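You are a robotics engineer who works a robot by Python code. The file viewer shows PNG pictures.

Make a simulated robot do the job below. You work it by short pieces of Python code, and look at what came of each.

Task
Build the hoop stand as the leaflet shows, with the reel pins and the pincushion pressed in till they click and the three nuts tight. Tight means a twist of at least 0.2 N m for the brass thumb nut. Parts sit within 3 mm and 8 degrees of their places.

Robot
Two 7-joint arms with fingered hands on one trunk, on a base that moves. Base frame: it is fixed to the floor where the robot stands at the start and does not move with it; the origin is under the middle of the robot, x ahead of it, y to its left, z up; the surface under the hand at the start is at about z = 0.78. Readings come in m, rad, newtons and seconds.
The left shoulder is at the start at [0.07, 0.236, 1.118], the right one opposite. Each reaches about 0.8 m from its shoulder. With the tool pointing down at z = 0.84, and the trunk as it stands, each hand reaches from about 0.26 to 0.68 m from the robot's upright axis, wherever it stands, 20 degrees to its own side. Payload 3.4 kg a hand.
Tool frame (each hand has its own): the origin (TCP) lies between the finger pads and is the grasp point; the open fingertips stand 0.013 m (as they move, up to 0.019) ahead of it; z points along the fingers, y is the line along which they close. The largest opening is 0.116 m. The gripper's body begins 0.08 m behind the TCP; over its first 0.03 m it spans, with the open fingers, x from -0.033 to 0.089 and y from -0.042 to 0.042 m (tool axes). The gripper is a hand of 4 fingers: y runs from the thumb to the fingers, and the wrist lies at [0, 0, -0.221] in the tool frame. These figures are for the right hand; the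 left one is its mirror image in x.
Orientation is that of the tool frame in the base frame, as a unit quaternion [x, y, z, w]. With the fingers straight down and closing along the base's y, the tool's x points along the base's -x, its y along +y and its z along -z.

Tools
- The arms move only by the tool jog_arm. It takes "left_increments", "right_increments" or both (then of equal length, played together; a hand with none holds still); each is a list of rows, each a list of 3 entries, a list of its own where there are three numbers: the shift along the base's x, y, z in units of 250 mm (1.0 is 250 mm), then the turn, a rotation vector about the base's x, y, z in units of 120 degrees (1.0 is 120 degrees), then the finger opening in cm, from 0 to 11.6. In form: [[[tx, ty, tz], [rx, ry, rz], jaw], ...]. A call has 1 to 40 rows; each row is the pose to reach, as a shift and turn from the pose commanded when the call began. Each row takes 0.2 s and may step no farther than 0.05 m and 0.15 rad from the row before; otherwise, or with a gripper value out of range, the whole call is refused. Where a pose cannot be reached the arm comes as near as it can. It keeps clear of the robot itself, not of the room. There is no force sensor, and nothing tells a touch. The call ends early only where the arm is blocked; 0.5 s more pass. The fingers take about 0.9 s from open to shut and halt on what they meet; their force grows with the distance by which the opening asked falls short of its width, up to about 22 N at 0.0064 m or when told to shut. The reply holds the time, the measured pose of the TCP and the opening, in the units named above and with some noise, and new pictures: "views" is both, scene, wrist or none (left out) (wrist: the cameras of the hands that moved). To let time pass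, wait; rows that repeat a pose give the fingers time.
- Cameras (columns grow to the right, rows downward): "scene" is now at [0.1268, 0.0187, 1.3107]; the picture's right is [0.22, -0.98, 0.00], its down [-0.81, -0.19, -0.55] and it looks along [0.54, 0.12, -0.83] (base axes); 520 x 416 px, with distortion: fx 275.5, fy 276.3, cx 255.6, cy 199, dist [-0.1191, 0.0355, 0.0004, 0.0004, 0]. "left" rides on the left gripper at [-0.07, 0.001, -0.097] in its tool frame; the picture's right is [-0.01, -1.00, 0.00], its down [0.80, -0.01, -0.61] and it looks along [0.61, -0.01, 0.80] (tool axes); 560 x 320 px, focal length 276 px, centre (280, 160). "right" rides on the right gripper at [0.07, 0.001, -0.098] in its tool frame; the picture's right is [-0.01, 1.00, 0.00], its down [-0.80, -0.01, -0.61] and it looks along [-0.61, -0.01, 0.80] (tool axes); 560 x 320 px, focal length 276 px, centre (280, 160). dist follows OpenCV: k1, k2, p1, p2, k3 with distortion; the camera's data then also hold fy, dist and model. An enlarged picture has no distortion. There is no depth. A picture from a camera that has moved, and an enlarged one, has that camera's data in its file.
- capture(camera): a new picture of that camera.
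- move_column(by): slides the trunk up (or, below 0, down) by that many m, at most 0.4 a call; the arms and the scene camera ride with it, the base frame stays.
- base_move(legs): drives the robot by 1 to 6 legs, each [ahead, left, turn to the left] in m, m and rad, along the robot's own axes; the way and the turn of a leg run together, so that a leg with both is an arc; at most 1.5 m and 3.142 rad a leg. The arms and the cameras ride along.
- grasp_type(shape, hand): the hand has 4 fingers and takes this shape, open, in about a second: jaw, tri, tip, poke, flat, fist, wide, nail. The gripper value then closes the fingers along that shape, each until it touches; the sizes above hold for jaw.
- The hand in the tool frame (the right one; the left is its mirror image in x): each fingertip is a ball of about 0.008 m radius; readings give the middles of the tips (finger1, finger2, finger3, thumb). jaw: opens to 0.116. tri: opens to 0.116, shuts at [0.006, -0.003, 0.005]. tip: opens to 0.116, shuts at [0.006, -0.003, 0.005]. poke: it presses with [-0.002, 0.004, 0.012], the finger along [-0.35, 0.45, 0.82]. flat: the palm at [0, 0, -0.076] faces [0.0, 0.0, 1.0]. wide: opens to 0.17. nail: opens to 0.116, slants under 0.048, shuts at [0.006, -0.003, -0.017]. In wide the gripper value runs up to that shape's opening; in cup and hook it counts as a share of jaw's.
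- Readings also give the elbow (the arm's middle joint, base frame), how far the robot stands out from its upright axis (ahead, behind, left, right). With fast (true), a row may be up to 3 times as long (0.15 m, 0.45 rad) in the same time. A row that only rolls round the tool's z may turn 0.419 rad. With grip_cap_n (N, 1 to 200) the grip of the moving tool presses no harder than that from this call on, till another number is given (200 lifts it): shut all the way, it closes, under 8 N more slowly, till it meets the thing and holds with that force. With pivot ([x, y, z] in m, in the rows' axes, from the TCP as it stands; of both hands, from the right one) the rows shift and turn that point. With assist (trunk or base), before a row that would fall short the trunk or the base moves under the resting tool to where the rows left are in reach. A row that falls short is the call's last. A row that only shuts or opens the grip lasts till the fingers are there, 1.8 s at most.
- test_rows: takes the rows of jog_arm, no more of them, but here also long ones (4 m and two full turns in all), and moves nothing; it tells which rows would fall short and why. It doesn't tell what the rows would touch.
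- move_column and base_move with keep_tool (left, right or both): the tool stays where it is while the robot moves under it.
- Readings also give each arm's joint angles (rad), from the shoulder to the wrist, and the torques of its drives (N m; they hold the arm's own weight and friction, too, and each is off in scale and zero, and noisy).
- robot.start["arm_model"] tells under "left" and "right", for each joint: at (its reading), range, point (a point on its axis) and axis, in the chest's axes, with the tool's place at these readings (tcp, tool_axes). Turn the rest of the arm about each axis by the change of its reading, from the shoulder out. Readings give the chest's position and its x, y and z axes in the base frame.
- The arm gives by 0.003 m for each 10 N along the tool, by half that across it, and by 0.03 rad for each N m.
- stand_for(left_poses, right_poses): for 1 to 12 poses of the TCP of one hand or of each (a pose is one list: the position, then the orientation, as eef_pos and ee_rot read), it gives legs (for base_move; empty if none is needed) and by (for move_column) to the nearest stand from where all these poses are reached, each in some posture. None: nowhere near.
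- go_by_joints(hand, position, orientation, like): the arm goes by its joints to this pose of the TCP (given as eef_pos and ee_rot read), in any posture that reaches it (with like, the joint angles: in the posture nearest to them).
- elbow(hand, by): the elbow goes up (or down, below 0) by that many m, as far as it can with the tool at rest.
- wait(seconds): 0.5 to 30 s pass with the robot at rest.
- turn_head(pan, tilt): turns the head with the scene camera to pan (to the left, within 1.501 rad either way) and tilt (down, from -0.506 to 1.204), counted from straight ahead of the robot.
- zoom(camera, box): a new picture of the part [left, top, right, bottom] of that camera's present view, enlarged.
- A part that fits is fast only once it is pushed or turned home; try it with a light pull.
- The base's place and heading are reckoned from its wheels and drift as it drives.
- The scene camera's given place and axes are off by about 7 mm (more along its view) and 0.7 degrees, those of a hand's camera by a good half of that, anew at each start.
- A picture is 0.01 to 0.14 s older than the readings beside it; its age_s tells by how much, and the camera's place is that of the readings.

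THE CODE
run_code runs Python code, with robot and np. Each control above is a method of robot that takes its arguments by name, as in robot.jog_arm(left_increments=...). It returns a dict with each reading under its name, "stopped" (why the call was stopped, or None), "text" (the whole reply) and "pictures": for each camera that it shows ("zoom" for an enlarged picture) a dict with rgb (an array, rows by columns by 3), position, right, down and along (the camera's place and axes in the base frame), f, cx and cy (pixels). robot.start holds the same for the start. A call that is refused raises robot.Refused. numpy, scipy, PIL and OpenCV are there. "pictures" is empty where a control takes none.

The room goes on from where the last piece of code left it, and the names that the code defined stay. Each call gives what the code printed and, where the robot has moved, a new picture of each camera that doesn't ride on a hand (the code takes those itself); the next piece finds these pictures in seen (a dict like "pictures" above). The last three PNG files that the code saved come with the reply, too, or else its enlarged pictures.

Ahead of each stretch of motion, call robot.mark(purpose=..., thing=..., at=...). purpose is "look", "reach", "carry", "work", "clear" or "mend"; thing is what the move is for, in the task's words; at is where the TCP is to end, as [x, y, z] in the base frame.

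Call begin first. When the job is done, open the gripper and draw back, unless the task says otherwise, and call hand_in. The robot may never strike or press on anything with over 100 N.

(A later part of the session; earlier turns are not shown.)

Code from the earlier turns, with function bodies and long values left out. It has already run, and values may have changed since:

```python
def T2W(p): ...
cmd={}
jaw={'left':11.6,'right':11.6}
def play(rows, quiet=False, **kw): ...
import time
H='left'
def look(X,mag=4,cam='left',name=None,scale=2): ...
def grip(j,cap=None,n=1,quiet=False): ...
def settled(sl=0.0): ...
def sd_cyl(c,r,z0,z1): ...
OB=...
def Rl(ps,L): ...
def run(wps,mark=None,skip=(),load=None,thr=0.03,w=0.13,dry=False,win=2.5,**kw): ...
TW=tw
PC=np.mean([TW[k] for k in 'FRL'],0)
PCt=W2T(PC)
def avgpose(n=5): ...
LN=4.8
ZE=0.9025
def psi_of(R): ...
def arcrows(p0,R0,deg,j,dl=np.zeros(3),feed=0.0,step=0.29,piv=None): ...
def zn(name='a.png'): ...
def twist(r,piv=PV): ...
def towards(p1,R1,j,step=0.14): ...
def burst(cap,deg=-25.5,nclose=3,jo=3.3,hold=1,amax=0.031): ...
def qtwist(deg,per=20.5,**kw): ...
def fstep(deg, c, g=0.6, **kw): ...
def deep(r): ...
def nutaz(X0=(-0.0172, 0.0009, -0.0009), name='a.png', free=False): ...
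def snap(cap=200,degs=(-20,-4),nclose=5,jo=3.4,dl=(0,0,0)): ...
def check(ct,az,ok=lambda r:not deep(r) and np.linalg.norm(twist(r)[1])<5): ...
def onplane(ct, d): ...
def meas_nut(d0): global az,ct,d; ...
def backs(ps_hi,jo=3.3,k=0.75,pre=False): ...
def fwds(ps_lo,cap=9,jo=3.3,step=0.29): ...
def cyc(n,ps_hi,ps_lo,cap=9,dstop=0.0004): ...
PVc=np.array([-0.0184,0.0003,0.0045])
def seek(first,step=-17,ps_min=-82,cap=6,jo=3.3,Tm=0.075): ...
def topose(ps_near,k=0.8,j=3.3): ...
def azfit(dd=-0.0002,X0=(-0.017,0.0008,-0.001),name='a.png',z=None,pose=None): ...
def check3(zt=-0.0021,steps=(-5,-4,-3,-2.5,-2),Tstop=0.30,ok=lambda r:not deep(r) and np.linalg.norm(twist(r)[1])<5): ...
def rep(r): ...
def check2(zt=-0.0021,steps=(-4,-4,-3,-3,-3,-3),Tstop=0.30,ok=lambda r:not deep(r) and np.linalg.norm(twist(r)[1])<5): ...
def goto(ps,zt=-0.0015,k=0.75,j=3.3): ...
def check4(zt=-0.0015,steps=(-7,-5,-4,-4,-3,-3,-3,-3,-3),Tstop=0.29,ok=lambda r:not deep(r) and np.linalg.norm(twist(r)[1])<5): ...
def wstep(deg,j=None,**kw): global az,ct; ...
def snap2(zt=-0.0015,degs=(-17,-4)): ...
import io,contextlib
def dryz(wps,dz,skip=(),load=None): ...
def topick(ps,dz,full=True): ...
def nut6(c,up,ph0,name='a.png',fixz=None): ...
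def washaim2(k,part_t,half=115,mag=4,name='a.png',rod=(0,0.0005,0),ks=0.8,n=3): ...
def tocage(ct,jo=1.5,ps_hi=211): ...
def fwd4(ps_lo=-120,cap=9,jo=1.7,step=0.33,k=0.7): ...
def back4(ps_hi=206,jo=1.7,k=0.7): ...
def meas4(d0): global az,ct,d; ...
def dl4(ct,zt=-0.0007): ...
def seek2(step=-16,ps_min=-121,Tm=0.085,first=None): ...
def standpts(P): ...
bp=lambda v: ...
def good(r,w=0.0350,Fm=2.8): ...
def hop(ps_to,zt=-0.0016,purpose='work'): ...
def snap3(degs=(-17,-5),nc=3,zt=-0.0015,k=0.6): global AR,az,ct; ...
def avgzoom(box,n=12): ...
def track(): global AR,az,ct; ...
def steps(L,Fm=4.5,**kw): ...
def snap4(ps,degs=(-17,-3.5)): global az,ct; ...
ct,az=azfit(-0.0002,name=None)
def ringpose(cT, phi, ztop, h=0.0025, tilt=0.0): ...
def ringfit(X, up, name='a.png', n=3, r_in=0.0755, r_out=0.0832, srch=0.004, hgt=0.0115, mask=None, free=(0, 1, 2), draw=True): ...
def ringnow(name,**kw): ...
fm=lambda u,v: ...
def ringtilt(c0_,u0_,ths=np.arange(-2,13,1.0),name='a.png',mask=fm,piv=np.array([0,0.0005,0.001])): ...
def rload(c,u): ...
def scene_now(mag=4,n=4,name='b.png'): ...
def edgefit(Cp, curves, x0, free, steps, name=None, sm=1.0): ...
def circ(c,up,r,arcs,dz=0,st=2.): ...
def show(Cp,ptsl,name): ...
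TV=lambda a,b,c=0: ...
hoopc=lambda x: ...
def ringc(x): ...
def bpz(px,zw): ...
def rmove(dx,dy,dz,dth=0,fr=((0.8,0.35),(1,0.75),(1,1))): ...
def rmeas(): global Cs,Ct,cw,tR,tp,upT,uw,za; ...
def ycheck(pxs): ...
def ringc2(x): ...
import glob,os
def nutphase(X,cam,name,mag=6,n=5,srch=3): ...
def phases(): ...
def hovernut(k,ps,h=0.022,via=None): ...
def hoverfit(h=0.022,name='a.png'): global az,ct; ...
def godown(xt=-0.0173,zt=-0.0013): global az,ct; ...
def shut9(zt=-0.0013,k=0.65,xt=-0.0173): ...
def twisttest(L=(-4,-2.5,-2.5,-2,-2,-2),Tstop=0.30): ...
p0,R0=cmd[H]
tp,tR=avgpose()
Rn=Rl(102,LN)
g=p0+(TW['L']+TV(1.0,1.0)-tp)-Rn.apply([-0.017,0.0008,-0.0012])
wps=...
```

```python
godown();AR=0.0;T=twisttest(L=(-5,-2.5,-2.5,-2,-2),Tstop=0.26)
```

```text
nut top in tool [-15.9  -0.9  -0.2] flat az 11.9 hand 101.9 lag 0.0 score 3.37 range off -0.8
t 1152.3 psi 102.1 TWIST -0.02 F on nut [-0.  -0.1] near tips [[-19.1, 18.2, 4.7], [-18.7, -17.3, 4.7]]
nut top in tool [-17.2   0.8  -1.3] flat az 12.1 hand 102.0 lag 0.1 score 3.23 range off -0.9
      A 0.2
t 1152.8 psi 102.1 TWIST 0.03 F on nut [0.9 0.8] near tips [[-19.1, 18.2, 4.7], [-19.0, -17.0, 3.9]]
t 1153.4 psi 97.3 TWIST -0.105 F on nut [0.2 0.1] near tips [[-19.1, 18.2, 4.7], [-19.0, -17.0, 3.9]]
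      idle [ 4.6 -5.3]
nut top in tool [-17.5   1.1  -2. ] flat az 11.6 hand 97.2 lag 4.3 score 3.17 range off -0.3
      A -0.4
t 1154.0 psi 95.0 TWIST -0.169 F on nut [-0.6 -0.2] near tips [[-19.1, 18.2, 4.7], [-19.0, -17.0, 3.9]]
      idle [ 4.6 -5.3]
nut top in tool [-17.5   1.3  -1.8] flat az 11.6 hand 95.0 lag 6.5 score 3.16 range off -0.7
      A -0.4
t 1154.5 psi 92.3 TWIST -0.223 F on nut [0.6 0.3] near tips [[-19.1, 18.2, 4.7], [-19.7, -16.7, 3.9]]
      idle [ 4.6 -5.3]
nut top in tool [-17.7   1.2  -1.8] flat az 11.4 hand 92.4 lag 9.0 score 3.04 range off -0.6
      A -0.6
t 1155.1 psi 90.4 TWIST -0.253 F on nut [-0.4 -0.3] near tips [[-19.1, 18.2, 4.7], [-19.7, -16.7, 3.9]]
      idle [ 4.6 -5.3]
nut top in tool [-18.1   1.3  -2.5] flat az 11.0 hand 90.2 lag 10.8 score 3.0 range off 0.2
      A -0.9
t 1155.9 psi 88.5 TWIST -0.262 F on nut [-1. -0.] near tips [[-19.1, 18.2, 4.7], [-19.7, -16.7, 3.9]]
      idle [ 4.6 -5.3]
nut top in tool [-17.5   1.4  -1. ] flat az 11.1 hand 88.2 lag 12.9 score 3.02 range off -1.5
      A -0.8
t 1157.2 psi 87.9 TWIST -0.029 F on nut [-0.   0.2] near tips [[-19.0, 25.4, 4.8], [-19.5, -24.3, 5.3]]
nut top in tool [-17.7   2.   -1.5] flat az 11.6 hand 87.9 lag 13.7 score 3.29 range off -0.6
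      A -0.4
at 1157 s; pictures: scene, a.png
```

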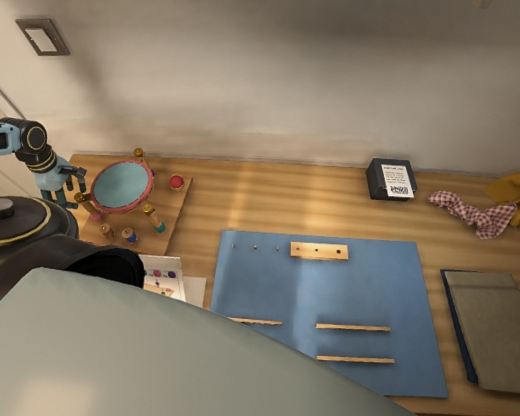

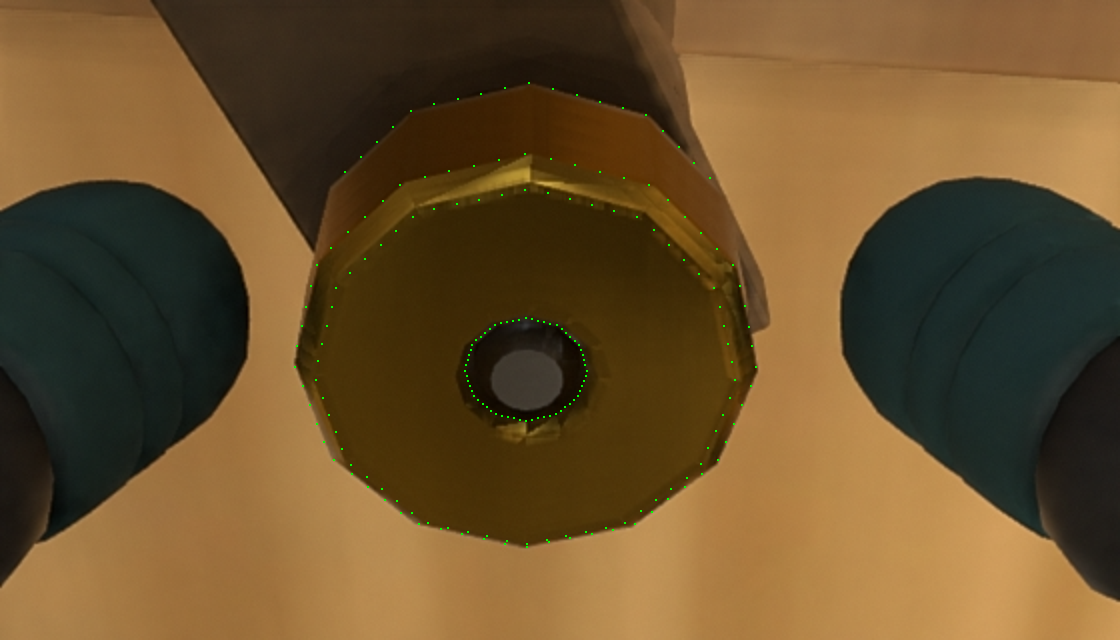

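```python
p0,R0=cmd[H]
tp,tR=avgpose();Rn=Rl(-100,LN);g=p0+(TW['R']+TV(1.0,1.0)-tp)-Rn.apply([-0.017,0.0008,-0.0012])
wps=[dict(p=p0+[0,0,0.03],v=0.018),dict(p=(p0+g)/2+[0.01,0,0.045],R=Rl(-6,LN),j=3.6,v=0.035),dict(p=g+[0,0,0.04],R=Rn,v=0.035),dict(p=g+[0,0,0.022],v=0.015)]
rows,qe=run(wps,mark=('work','brass thumb nut',g),thr=0.03,skip=('nutL','rodL','wL'),win=2,w=0.145);hoverfit()
```

```text
28 rows; earL 11mm(f-11,0), nutR 12mm(f-11,27), ring 14mm(f-11,0), spL 15mm(f-11,0), rodR 18mm(f-11,27), flange 19mm(f-11,0), hoop 22mm(f-11,0), wR 27mm(f-11,27), earR 27mm(f-11,27)
   ik err 0.0 joint margin 0.35 end q [ 0.98  1.84 -1.56  2.14  1.47 -0.98 -2.57] elbow [0.4274 0.3461 1.3256]
t=1163.2 stop=None left p=[0.5494 0.3418 0.9402] err_mm=[-1.4524  2.0235 -2.799 ] rot_err_deg=[-0.07 -0.05 -0.07] w=0.0346
   q=[0.937, 1.848, -1.529, 2.149, 1.47, -0.955, -2.571] tq=[2.36, 5.49, 4.29, 0.42, -0.04, 0.12, 0.02] elbowT=[0.4289 0.3486 1.3292] chest=[0.2073, -0.0402, 1.2986]
nut top in tool [-17.    3.6  20.6] flat az 21.4 hand -100.0 lag 1.4 score 3.27 range off 0.2
at 1163 s; pictures: scene, a.png
```

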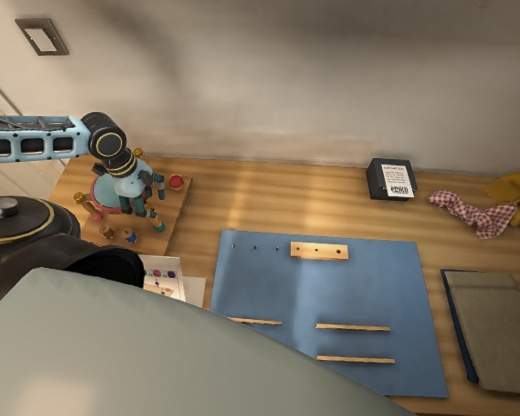

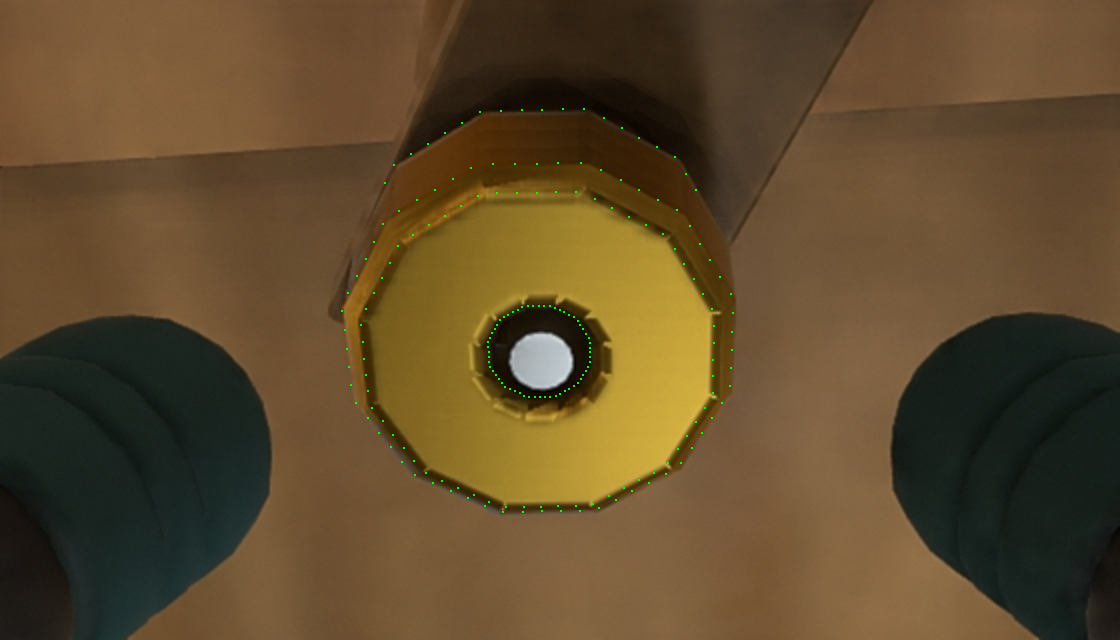

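```python
ct=ct-[0,0.0008,0]
godown(xt=-0.0171);AR=0.0;T=twisttest(L=(-4,-2.5,-2.5,-2,-2),Tstop=0.26)
```

```text
nut top in tool [-17.4   1.8  -0.6] flat az 21.2 hand -100.1 lag 1.3 score 3.28 range off -0.6
t 1166.8 psi -100.0 TWIST -0.002 F on nut [0.5 0.3] near tips [[-18.7, 17.4, 4.8], [-19.5, -20.1, 4.0]]
nut top in tool [-17.6   0.5  -1.3] flat az 21.4 hand -100.1 lag 1.5 score 3.51 range off 1.4
      A 0.2
t 1168.2 psi -100.1 TWIST -0.102 F on nut [0.6 0.9] near tips [[-18.7, 17.4, 4.8], [-19.5, -20.1, 4.0]]
t 1168.9 psi -104.1 TWIST -0.088 F on nut [1.8 2.5] near tips [[-18.7, 17.4, 4.8], [-18.1, -17.5, 3.6]]
      idle [ 4.9 -4.8]
nut top in tool [-18.5   1.   -1.4] flat az 20.6 hand -104.2 lag 4.7 score 3.4 range off 0.9
      A -0.7
t 1169.6 psi -106.4 TWIST -0.058 F on nut [2.2 3.5] near tips [[-18.7, 17.4, 4.8], [-18.1, -17.5, 3.6]]
      idle [ 4.9 -4.8]
nut top in tool [-17.5   1.   -0.8] flat az 20.4 hand -106.4 lag 6.9 score 3.45 range off 0.2
      A -0.8
stop
t 1170.7 psi -106.6 TWIST -0.009 F on nut [-0.  -0.2] near tips [[-19.7, 26.0, 5.3], [-19.1, -25.0, 4.3]]
nut top in tool [-15.8   1.3  -2.5] flat az 21.6 hand -106.4 lag 8.0 score 3.31 range off -0.3
      A 0.4
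at 1171 s; pictures: scene, a.png
```

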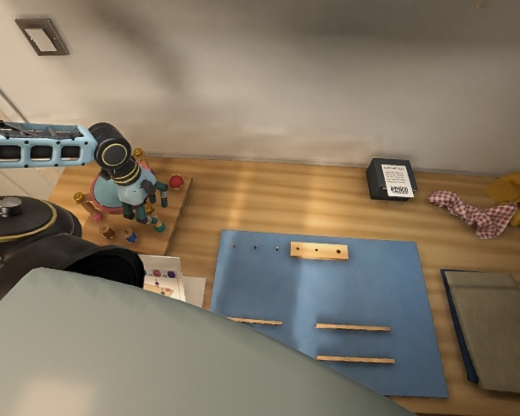

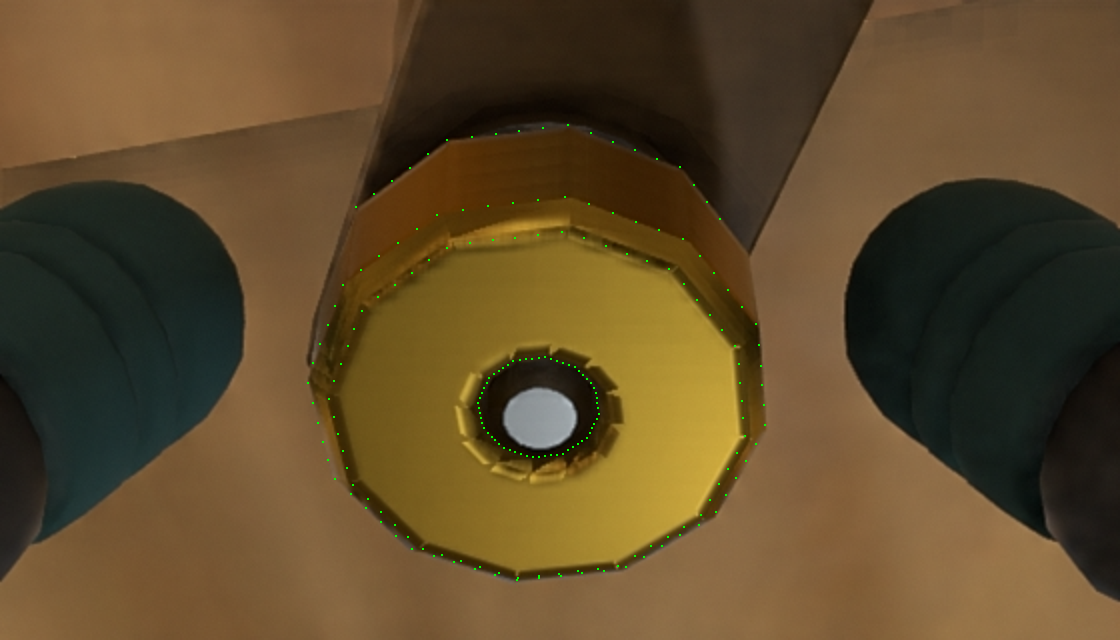

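```python
p0,R0=cmd[H];dl=R0.apply(ct-[-0.0168,0.0008,-0.0008])*0.6
rows=arcrows(p0,R0,-99.3-psi_of(R0),3.4,dl,piv=PVc,step=0.14);robot.mark(purpose='work',thing='brass thumb nut',at=[float(x) for x in rows[-1][0]])
r=play({H:rows},quiet=True);time.sleep(0.5);ct,az=azfit(-0.0002,name=None)
r=shut9(zt=-0.0008,xt=-0.0169,k=0.6);track();Ts=[0]
if good(r):
    r=play({H:[(cmd[H][0],cmd[H][1],0)]*4},grip_cap_n=200,quiet=True);rep(r);track()
    for dg in (-4,-2.5,-2.5,-2,-2):
        if not good(r,0.0325,3.5) or Ts[-1]<-0.26 or Ts[-1]>min(Ts)+0.03: break
        r=steps((dg,),Fm=4,grip_cap_n=200);Ts.append(twist(r)[0])
r=grip(3.4,cap=9,quiet=True);rep(r);time.sleep(0.2);track()
```

```text
nut top in tool [-16.7   1.   -1. ] flat az 22.4 hand -99.2 lag 1.5 score 3.29 range off 1.5
t 1173.6 psi -99.2 TWIST 0.001 F on nut [ 0.5 -0.4] near tips [[-19.8, 19.9, 4.9], [-19.3, -18.2, 4.1]]
nut top in tool [-16.5   1.2  -1.1] flat az 21.3 hand -99.2 lag 0.5 score 3.27 range off -0.2
      A -0.7
t 1174.8 psi -99.2 TWIST -0.002 F on nut [-0.1 -0.1] near tips [[-18.8, 19.1, 4.0], [-18.4, -18.6, 4.2]]
nut top in tool [-16.1   1.   -1.8] flat az 21.3 hand -99.2 lag 0.5 score 3.3 range off -0.1
      A -0.7
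t 1175.6 psi -103.4 TWIST -0.104 F on nut [-0.8 -2.8] near tips [[-19.3, 18.2, 4.5], [-18.4, -18.6, 4.2]]
      idle [ 6.  -4.6]
nut top in tool [-15.9   1.1  -1. ] flat az 20.8 hand -103.4 lag 4.2 score 3.45 range off 1.2
      A -1.1
t 1176.2 psi -105.7 TWIST -0.066 F on nut [-1.7 -3.4] near tips [[-19.3, 18.2, 4.5], [-19.2, -16.7, 2.2]]
      idle [ 4.8 -4.6]
nut top in tool [-14.4   1.4  -0.7] flat az 21.1 hand -105.8 lag 6.9 score 3.39 range off 1.0
      A -0.8
t 1177.5 psi -105.9 TWIST -0.02 F on nut [-0.1 -0.3] near tips [[-18.2, 24.9, 3.9], [-17.9, -25.2, 5.0]]
nut top in tool [-16.2   1.   -0.6] flat az 21.2 hand -105.8 lag 7.0 score 3.27 range off 0.9
      A -0.8
at 1178 s; pictures: scene, a.png
```

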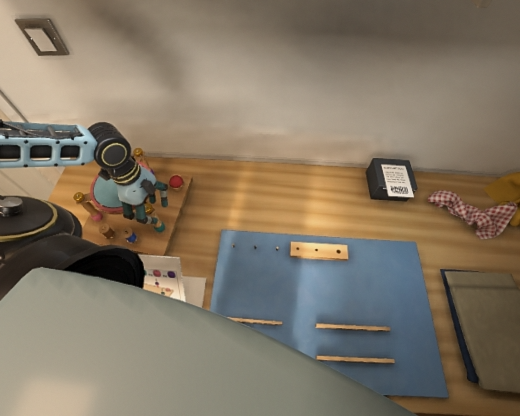

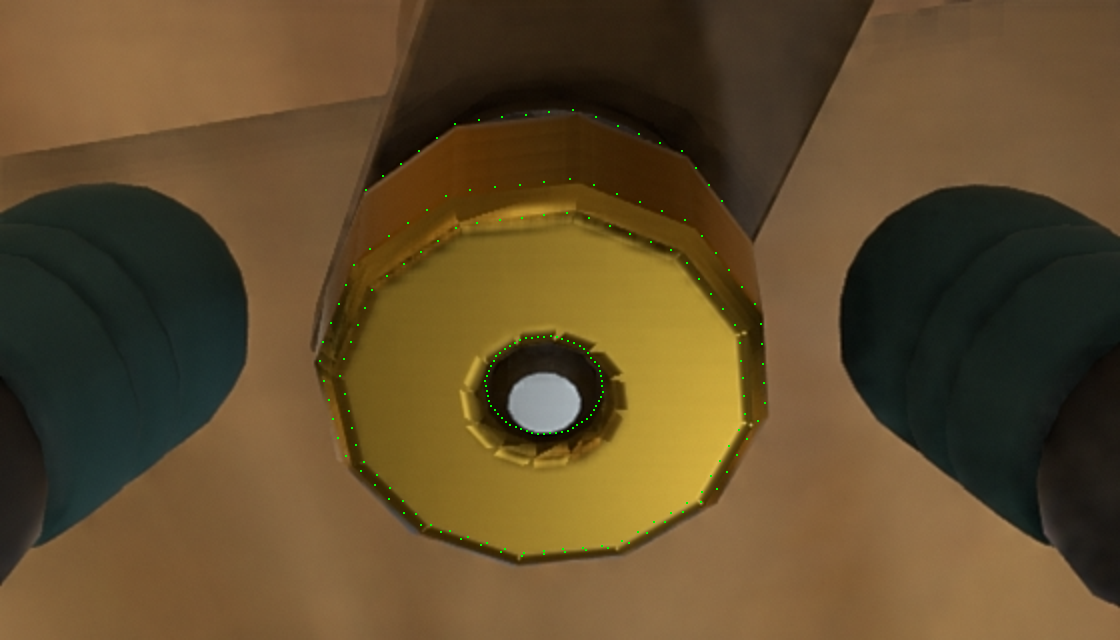

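```python
p0,R0=cmd[H];dl=R0.apply(ct-[-0.0170,0.0008,-0.0008])*0.6
rows=arcrows(p0,R0,-111.5-psi_of(R0),3.4,dl,piv=PVc,step=0.14);robot.mark(purpose='work',thing='brass thumb nut',at=[float(x) for x in rows[-1][0]])
r=play({H:rows},quiet=True);time.sleep(0.5);ct,az=azfit(-0.0002,name=None)
r=shut9(zt=-0.0008,xt=-0.0170,k=0.6);track();Ts=[0]
if good(r):
    r=play({H:[(cmd[H][0],cmd[H][1],0)]*2},grip_cap_n=200,quiet=True);rep(r);track()
    for dg in (-4.5,-3,-3,-2.4):
        if not good(r,0.0325,3.5) or Ts[-1]<-0.26 or Ts[-1]>min(Ts)+0.03: break
        r=steps((dg,),Fm=4,grip_cap_n=200);Ts.append(twist(r)[0])
r=grip(3.4,cap=9,quiet=True);rep(r);time.sleep(0.2);track()
```

```text
nut top in tool [-18.    0.5  -2.3] flat az 21.3 hand -111.5 lag 12.9 score 3.34 range off 0.7
t 1180.8 psi -111.5 TWIST -0.029 F on nut [-1.  0.] near tips [[-19.1, 18.7, 3.8], [-17.9, -17.4, 3.8]]
nut top in tool [-17.1   1.5  -0.4] flat az 22.1 hand -111.5 lag 13.6 score 3.13 range off 1.1
      A -0.0
t 1181.6 psi -111.7 TWIST 0.04 F on nut [-0.6 -0.1] near tips [[-18.3, 17.6, 4.0], [-17.9, -17.4, 3.8]]
nut top in tool [-16.6   1.4  -0.7] flat az 21.4 hand -111.6 lag 13.0 score 3.17 range off -0.8
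      A -0.7
t 1182.6 psi -115.8 TWIST -0.042 F on nut [-0.   0.2] near tips [[-18.3, 17.6, 4.0], [-19.5, -17.3, 4.0]]
      idle [ 5.8 -2.9]
nut top in tool [-16.7   1.2  -0.7] flat az 21.6 hand -115.8 lag -12.6 score 3.17 range off -0.9
      A -0.5
t 1183.3 psi -118.9 TWIST -0.104 F on nut [-0.3  0.9] near tips [[-18.3, 17.6, 4.0], [-19.5, -17.3, 4.0]]
      idle [ 5.8 -2.9]
nut top in tool [-16.3   1.2   0.1] flat az 21.2 hand -119.0 lag -9.8 score 3.08 range off -1.2
      A -0.9
t 1183.9 psi -121.7 TWIST -0.153 F on nut [-1.   0.6] near tips [[-18.3, 17.6, 4.0], [-19.5, -17.3, 4.0]]
      idle [ 5.8 -2.9]
nut top in tool [-16.5   1.2  -0.3] flat az 21.2 hand -121.6 lag -7.2 score 3.09 range off -0.9
      A -0.9
t 1184.6 psi -124.3 TWIST -0.213 F on nut [ 1.3 -0.6] near tips [[-18.3, 17.6, 4.0], [-19.5, -17.3, 4.0]]
      idle [ 5.8 -2.9]
nut top in tool [-16.1   1.5  -0. ] flat az 21.1 hand -124.3 lag -4.6 score 3.17 range off -1.2
      A -1.0
t 1185.7 psi -124.4 TWIST -0.031 F on nut [-0.2 -0.2] near tips [[-19.3, 26.6, 4.8], [-17.6, -25.0, 5.0]]
nut top in tool [-15.7   2.2   1.3] flat az 21.1 hand -124.5 lag -4.4 score 3.33 range off -1.3
      A -1.0
at 1186 s; pictures: scene, a.png
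```

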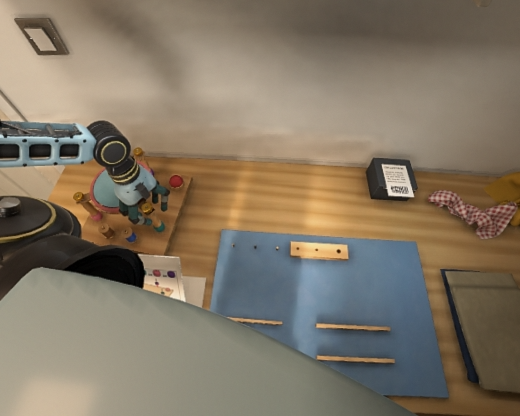

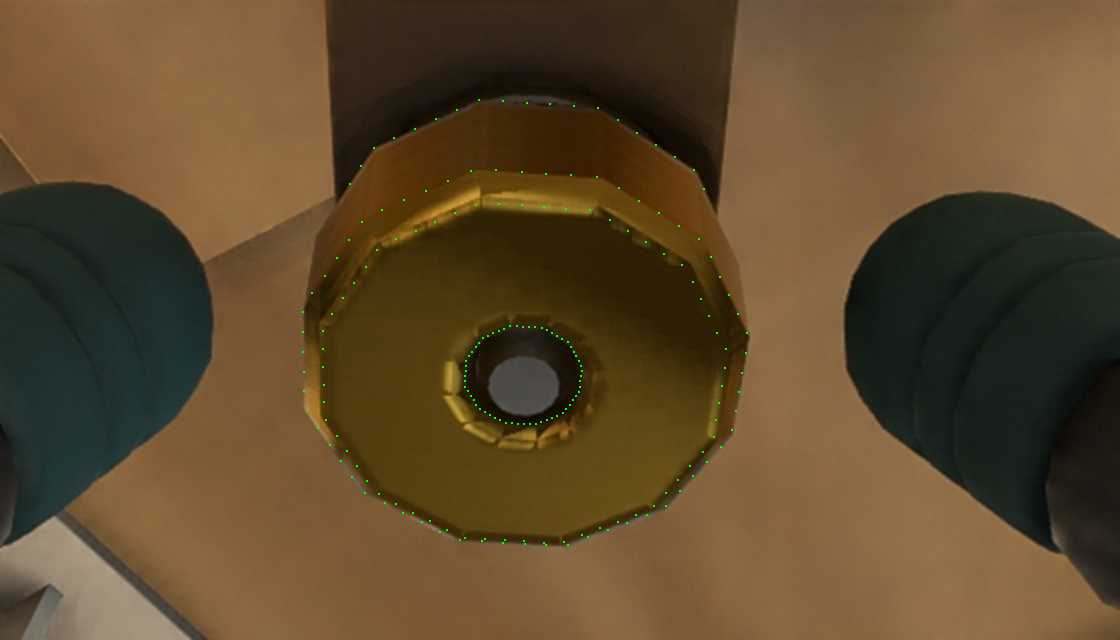

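```python
p0,R0=cmd[H];dl=R0.apply(ct-[-0.0170,0.0008,-0.0008])*0.5
rows=arcrows(p0,R0,-107.8-psi_of(R0),3.4,dl,piv=PVc,step=0.14);robot.mark(purpose='work',thing='brass thumb nut',at=[float(x) for x in rows[-1][0]])
r=play({H:rows},quiet=True);time.sleep(0.5);ct,az=azfit(-0.0002,name=None)
r=shut9(zt=-0.0008,xt=-0.0170,k=0.6);track();Ts=[0]
if good(r):
    r=play({H:[(cmd[H][0],cmd[H][1],0)]*2},grip_cap_n=200,quiet=True);rep(r)
    for dg in (-7,-4,-3,-2.6):
        if not good(r,0.0325,3.5) or Ts[-1]<-0.26 or Ts[-1]>min(Ts)+0.03: break
        r=steps((dg,),Fm=4,grip_cap_n=200);Ts.append(twist(r)[0])
r=grip(3.4,cap=9,quiet=True);rep(r);time.sleep(0.2);track()
```

```text
nut top in tool [-16.9   0.4  -0.3] flat az 21.3 hand -107.7 lag 9.0 score 3.29 range off -0.5
t 1188.7 psi -107.8 TWIST -0.014 F on nut [ 0.1 -0.7] near tips [[-19.0, 17.4, 5.0], [-18.5, -17.5, 3.9]]
nut top in tool [-17.    0.7  -0.6] flat az 21.4 hand -107.8 lag 9.2 score 3.2 range off -0.3
      A -0.9
t 1189.8 psi -107.8 TWIST -0.01 F on nut [-0.1 -0.3] near tips [[-19.6, 25.5, 5.2], [-19.1, -25.0, 4.3]]
nut top in tool [-17.3   0.6  -0.9] flat az 21.3 hand -107.8 lag 9.1 score 3.31 range off -0.4
      A -1.0
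at 1190 s; pictures: scene, a.png
```

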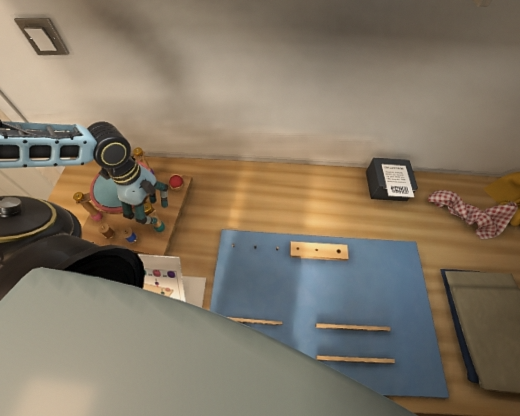

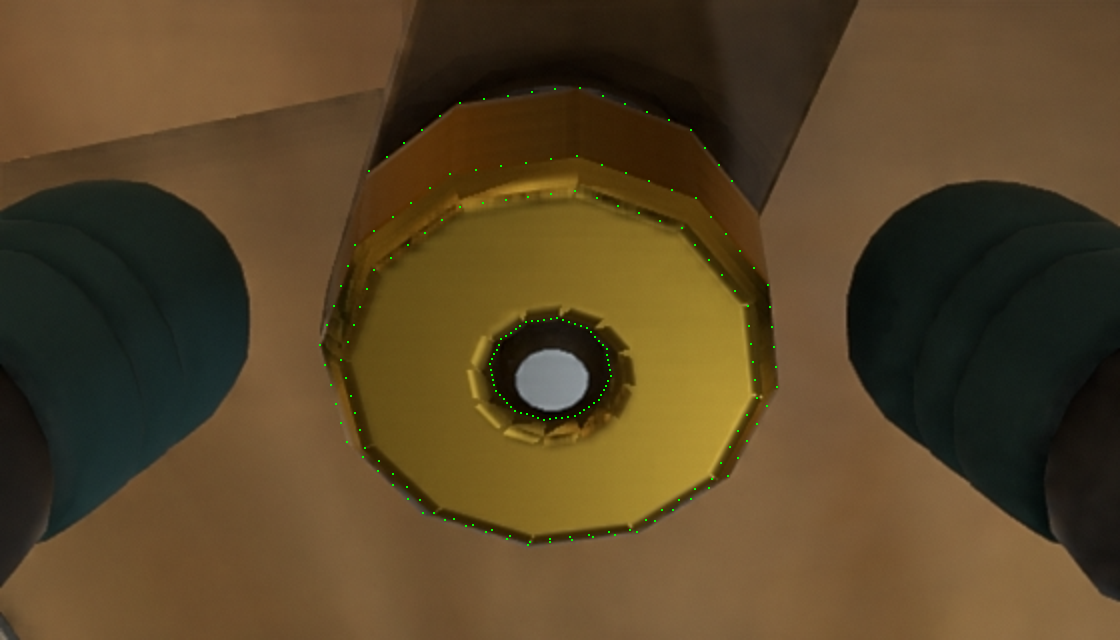

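```python
r=shut9(zt=-0.0008,xt=-0.0170,k=0.6);track();Ts=[0]
if good(r,0.0335):
    r=play({H:[(cmd[H][0],cmd[H][1],0)]*2},grip_cap_n=200,quiet=True);rep(r)
    for dg in (-7,-4,-3,-2.6):
        if not good(r,0.0325,3.5) or Ts[-1]<-0.26 or Ts[-1]>min(Ts)+0.03: break
        r=steps((dg,),Fm=4,grip_cap_n=200);Ts.append(twist(r)[0])
r=grip(3.4,cap=9,quiet=True);rep(r);time.sleep(0.2);track()
```

```text
t 1191.8 psi -107.7 TWIST -0.023 F on nut [ 0.7 -0.6] near tips [[-18.7, 19.0, 4.1], [-18.1, -19.3, 4.3]]
nut top in tool [-17.1   0.5   0.4] flat az 21.2 hand -107.8 lag 9.0 score 3.33 range off 0.5
      A -1.2
t 1192.6 psi -108.0 TWIST 0.111 F on nut [0.7 0.3] near tips [[-18.8, 16.7, 3.7], [-18.2, -17.5, 3.9]]
t 1193.3 psi -114.7 TWIST -0.084 F on nut [-0.8 -0. ] near tips [[-18.8, 16.7, 3.7], [-18.2, -17.5, 3.9]]
      idle [ 5.  -4.9]
nut top in tool [-17.5   0.5  -1.3] flat az 21.8 hand -114.6 lag -13.6 score 3.15 range off -0.2
      A -0.6
t 1193.8 psi -118.5 TWIST -0.136 F on nut [ 2. -1.] near tips [[-18.8, 16.7, 3.7], [-19.8, -16.9, 2.6]]
      idle [ 5.  -4.9]
nut top in tool [-17.6   0.9  -0.8] flat az 21.4 hand -118.5 lag -10.0 score 3.17 range off -0.9
      A -0.9
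t 1194.4 psi -121.4 TWIST -0.159 F on nut [ 2.  -0.7] near tips [[-18.8, 16.7, 3.7], [-19.8, -16.9, 2.6]]
      idle [ 5.  -4.9]
nut top in tool [-17.4   1.   -0.7] flat az 20.9 hand -121.3 lag -7.8 score 3.16 range off -1.0
      A -1.4
t 1195.0 psi -124.0 TWIST -0.204 F on nut [ 0.2 -0.3] near tips [[-18.8, 16.7, 3.7], [-19.8, -16.9, 2.6]]
      idle [ 5.  -4.9]
nut top in tool [-17.4   0.9  -0.7] flat az 20.8 hand -124.0 lag -5.2 score 3.14 range off -1.0
      A -1.5
t 1196.2 psi -124.2 TWIST -0.019 F on nut [-0.2 -0.3] near tips [[-19.0, 25.9, 4.8], [-17.9, -24.8, 5.1]]
nut top in tool [-17.1   0.6  -0.5] flat az 21.4 hand -124.2 lag -4.4 score 3.38 range off -0.6
      A -1.0
at 1196 s; pictures: scene, a.png
```

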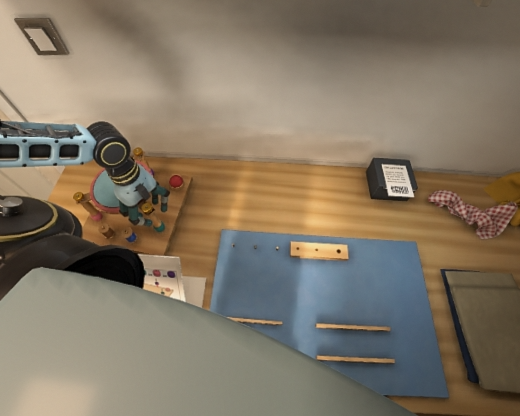

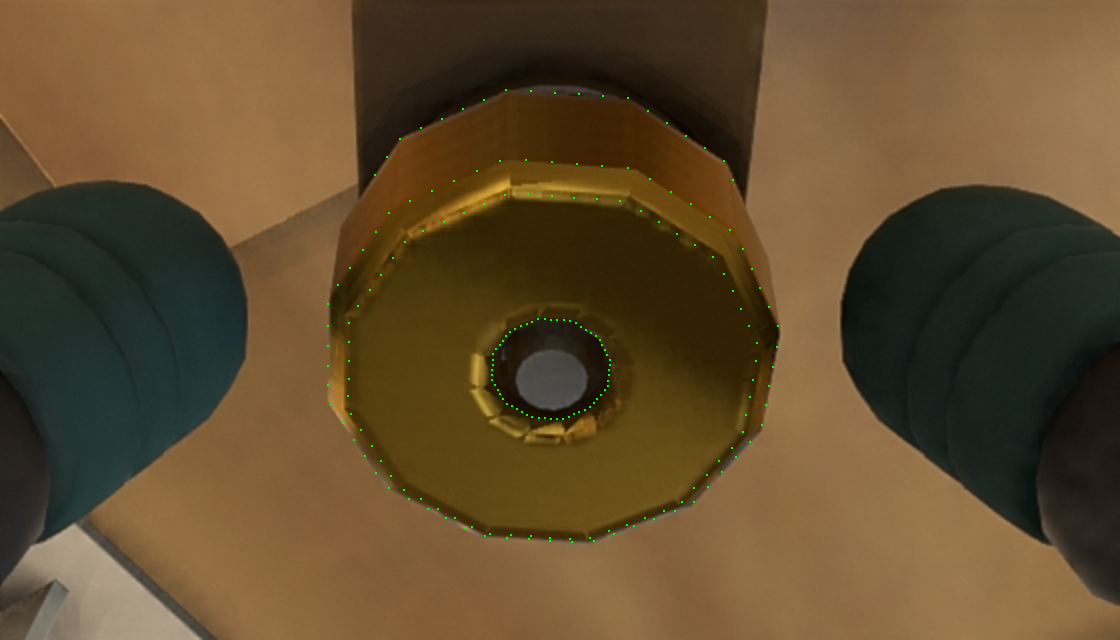

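```python
p0,R0=cmd[H];ge=T2W(np.array([0.66,0.02,1.03]))
wps=[dict(p=p0+[0,0,0.034],v=0.018),dict(p=p0+[0,0,0.06],j=5,v=0.03),dict(p=ge,R=Rl(-90,0),j=9,v=0.035)]
rows,qe=run(wps,mark=('clear','hoop stand',ge),skip=('nutR','rodR','wR'),thr=0.04,win=2,grip_cap_n=200)
with contextlib.redirect_stdout(io.StringIO()):
    ph=[round(float(nutphase(TW[k],'scene','tmp.png',srch=2,n=3)[2]%30),1) for k in 'FLR']
os.remove('tmp.png');print('flats F L R',ph)
z=look(PC-[0,0,0.05],2.8,'scene','a.png')
```

```text
10 rows; earR 12mm(f-11,0), spR 17mm(f-11,0), ring 27mm(f-1-1,0), flange 30mm(f-1-1,0), hoop 36mm(f-1-1,0)
   ik err 0.0 joint margin 0.0 end q [ 1.08  1.38 -1.21  2.17  1.43 -1.52 -1.94] elbow [0.5256 0.2929 1.2713]
t=1199.3 stop=None left p=[0.6244 0.2104 1.0269] err_mm=[-1.6502  0.4926 -3.1   ] rot_err_deg=[-0.04 -0.25 -0.13] w=0.0918
   q=[1.105, 1.398, -1.251, 2.18, 1.424, -1.497, -1.934] tq=[6.34, 2.8, 5.29, 0.48, -0.07, 0.06, -0.03] elbowT=[0.5255 0.2969 1.2733] chest=[0.2075, -0.0408, 1.2988]
flats F L R [26.9, 11.9, 20.2]
at 1199 s; pictures: scene, a.png
```

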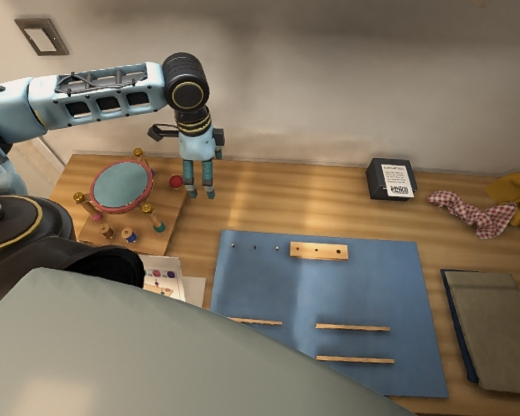

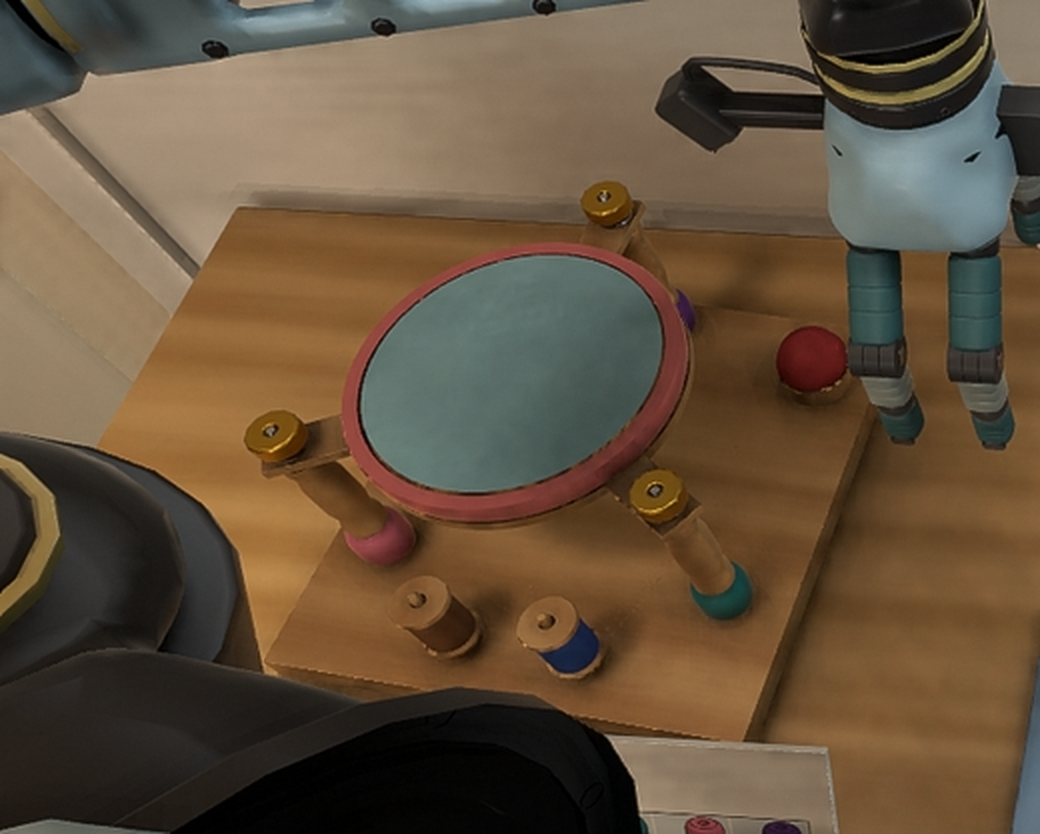

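Request:
hand_in()

```text
Handed in.
```

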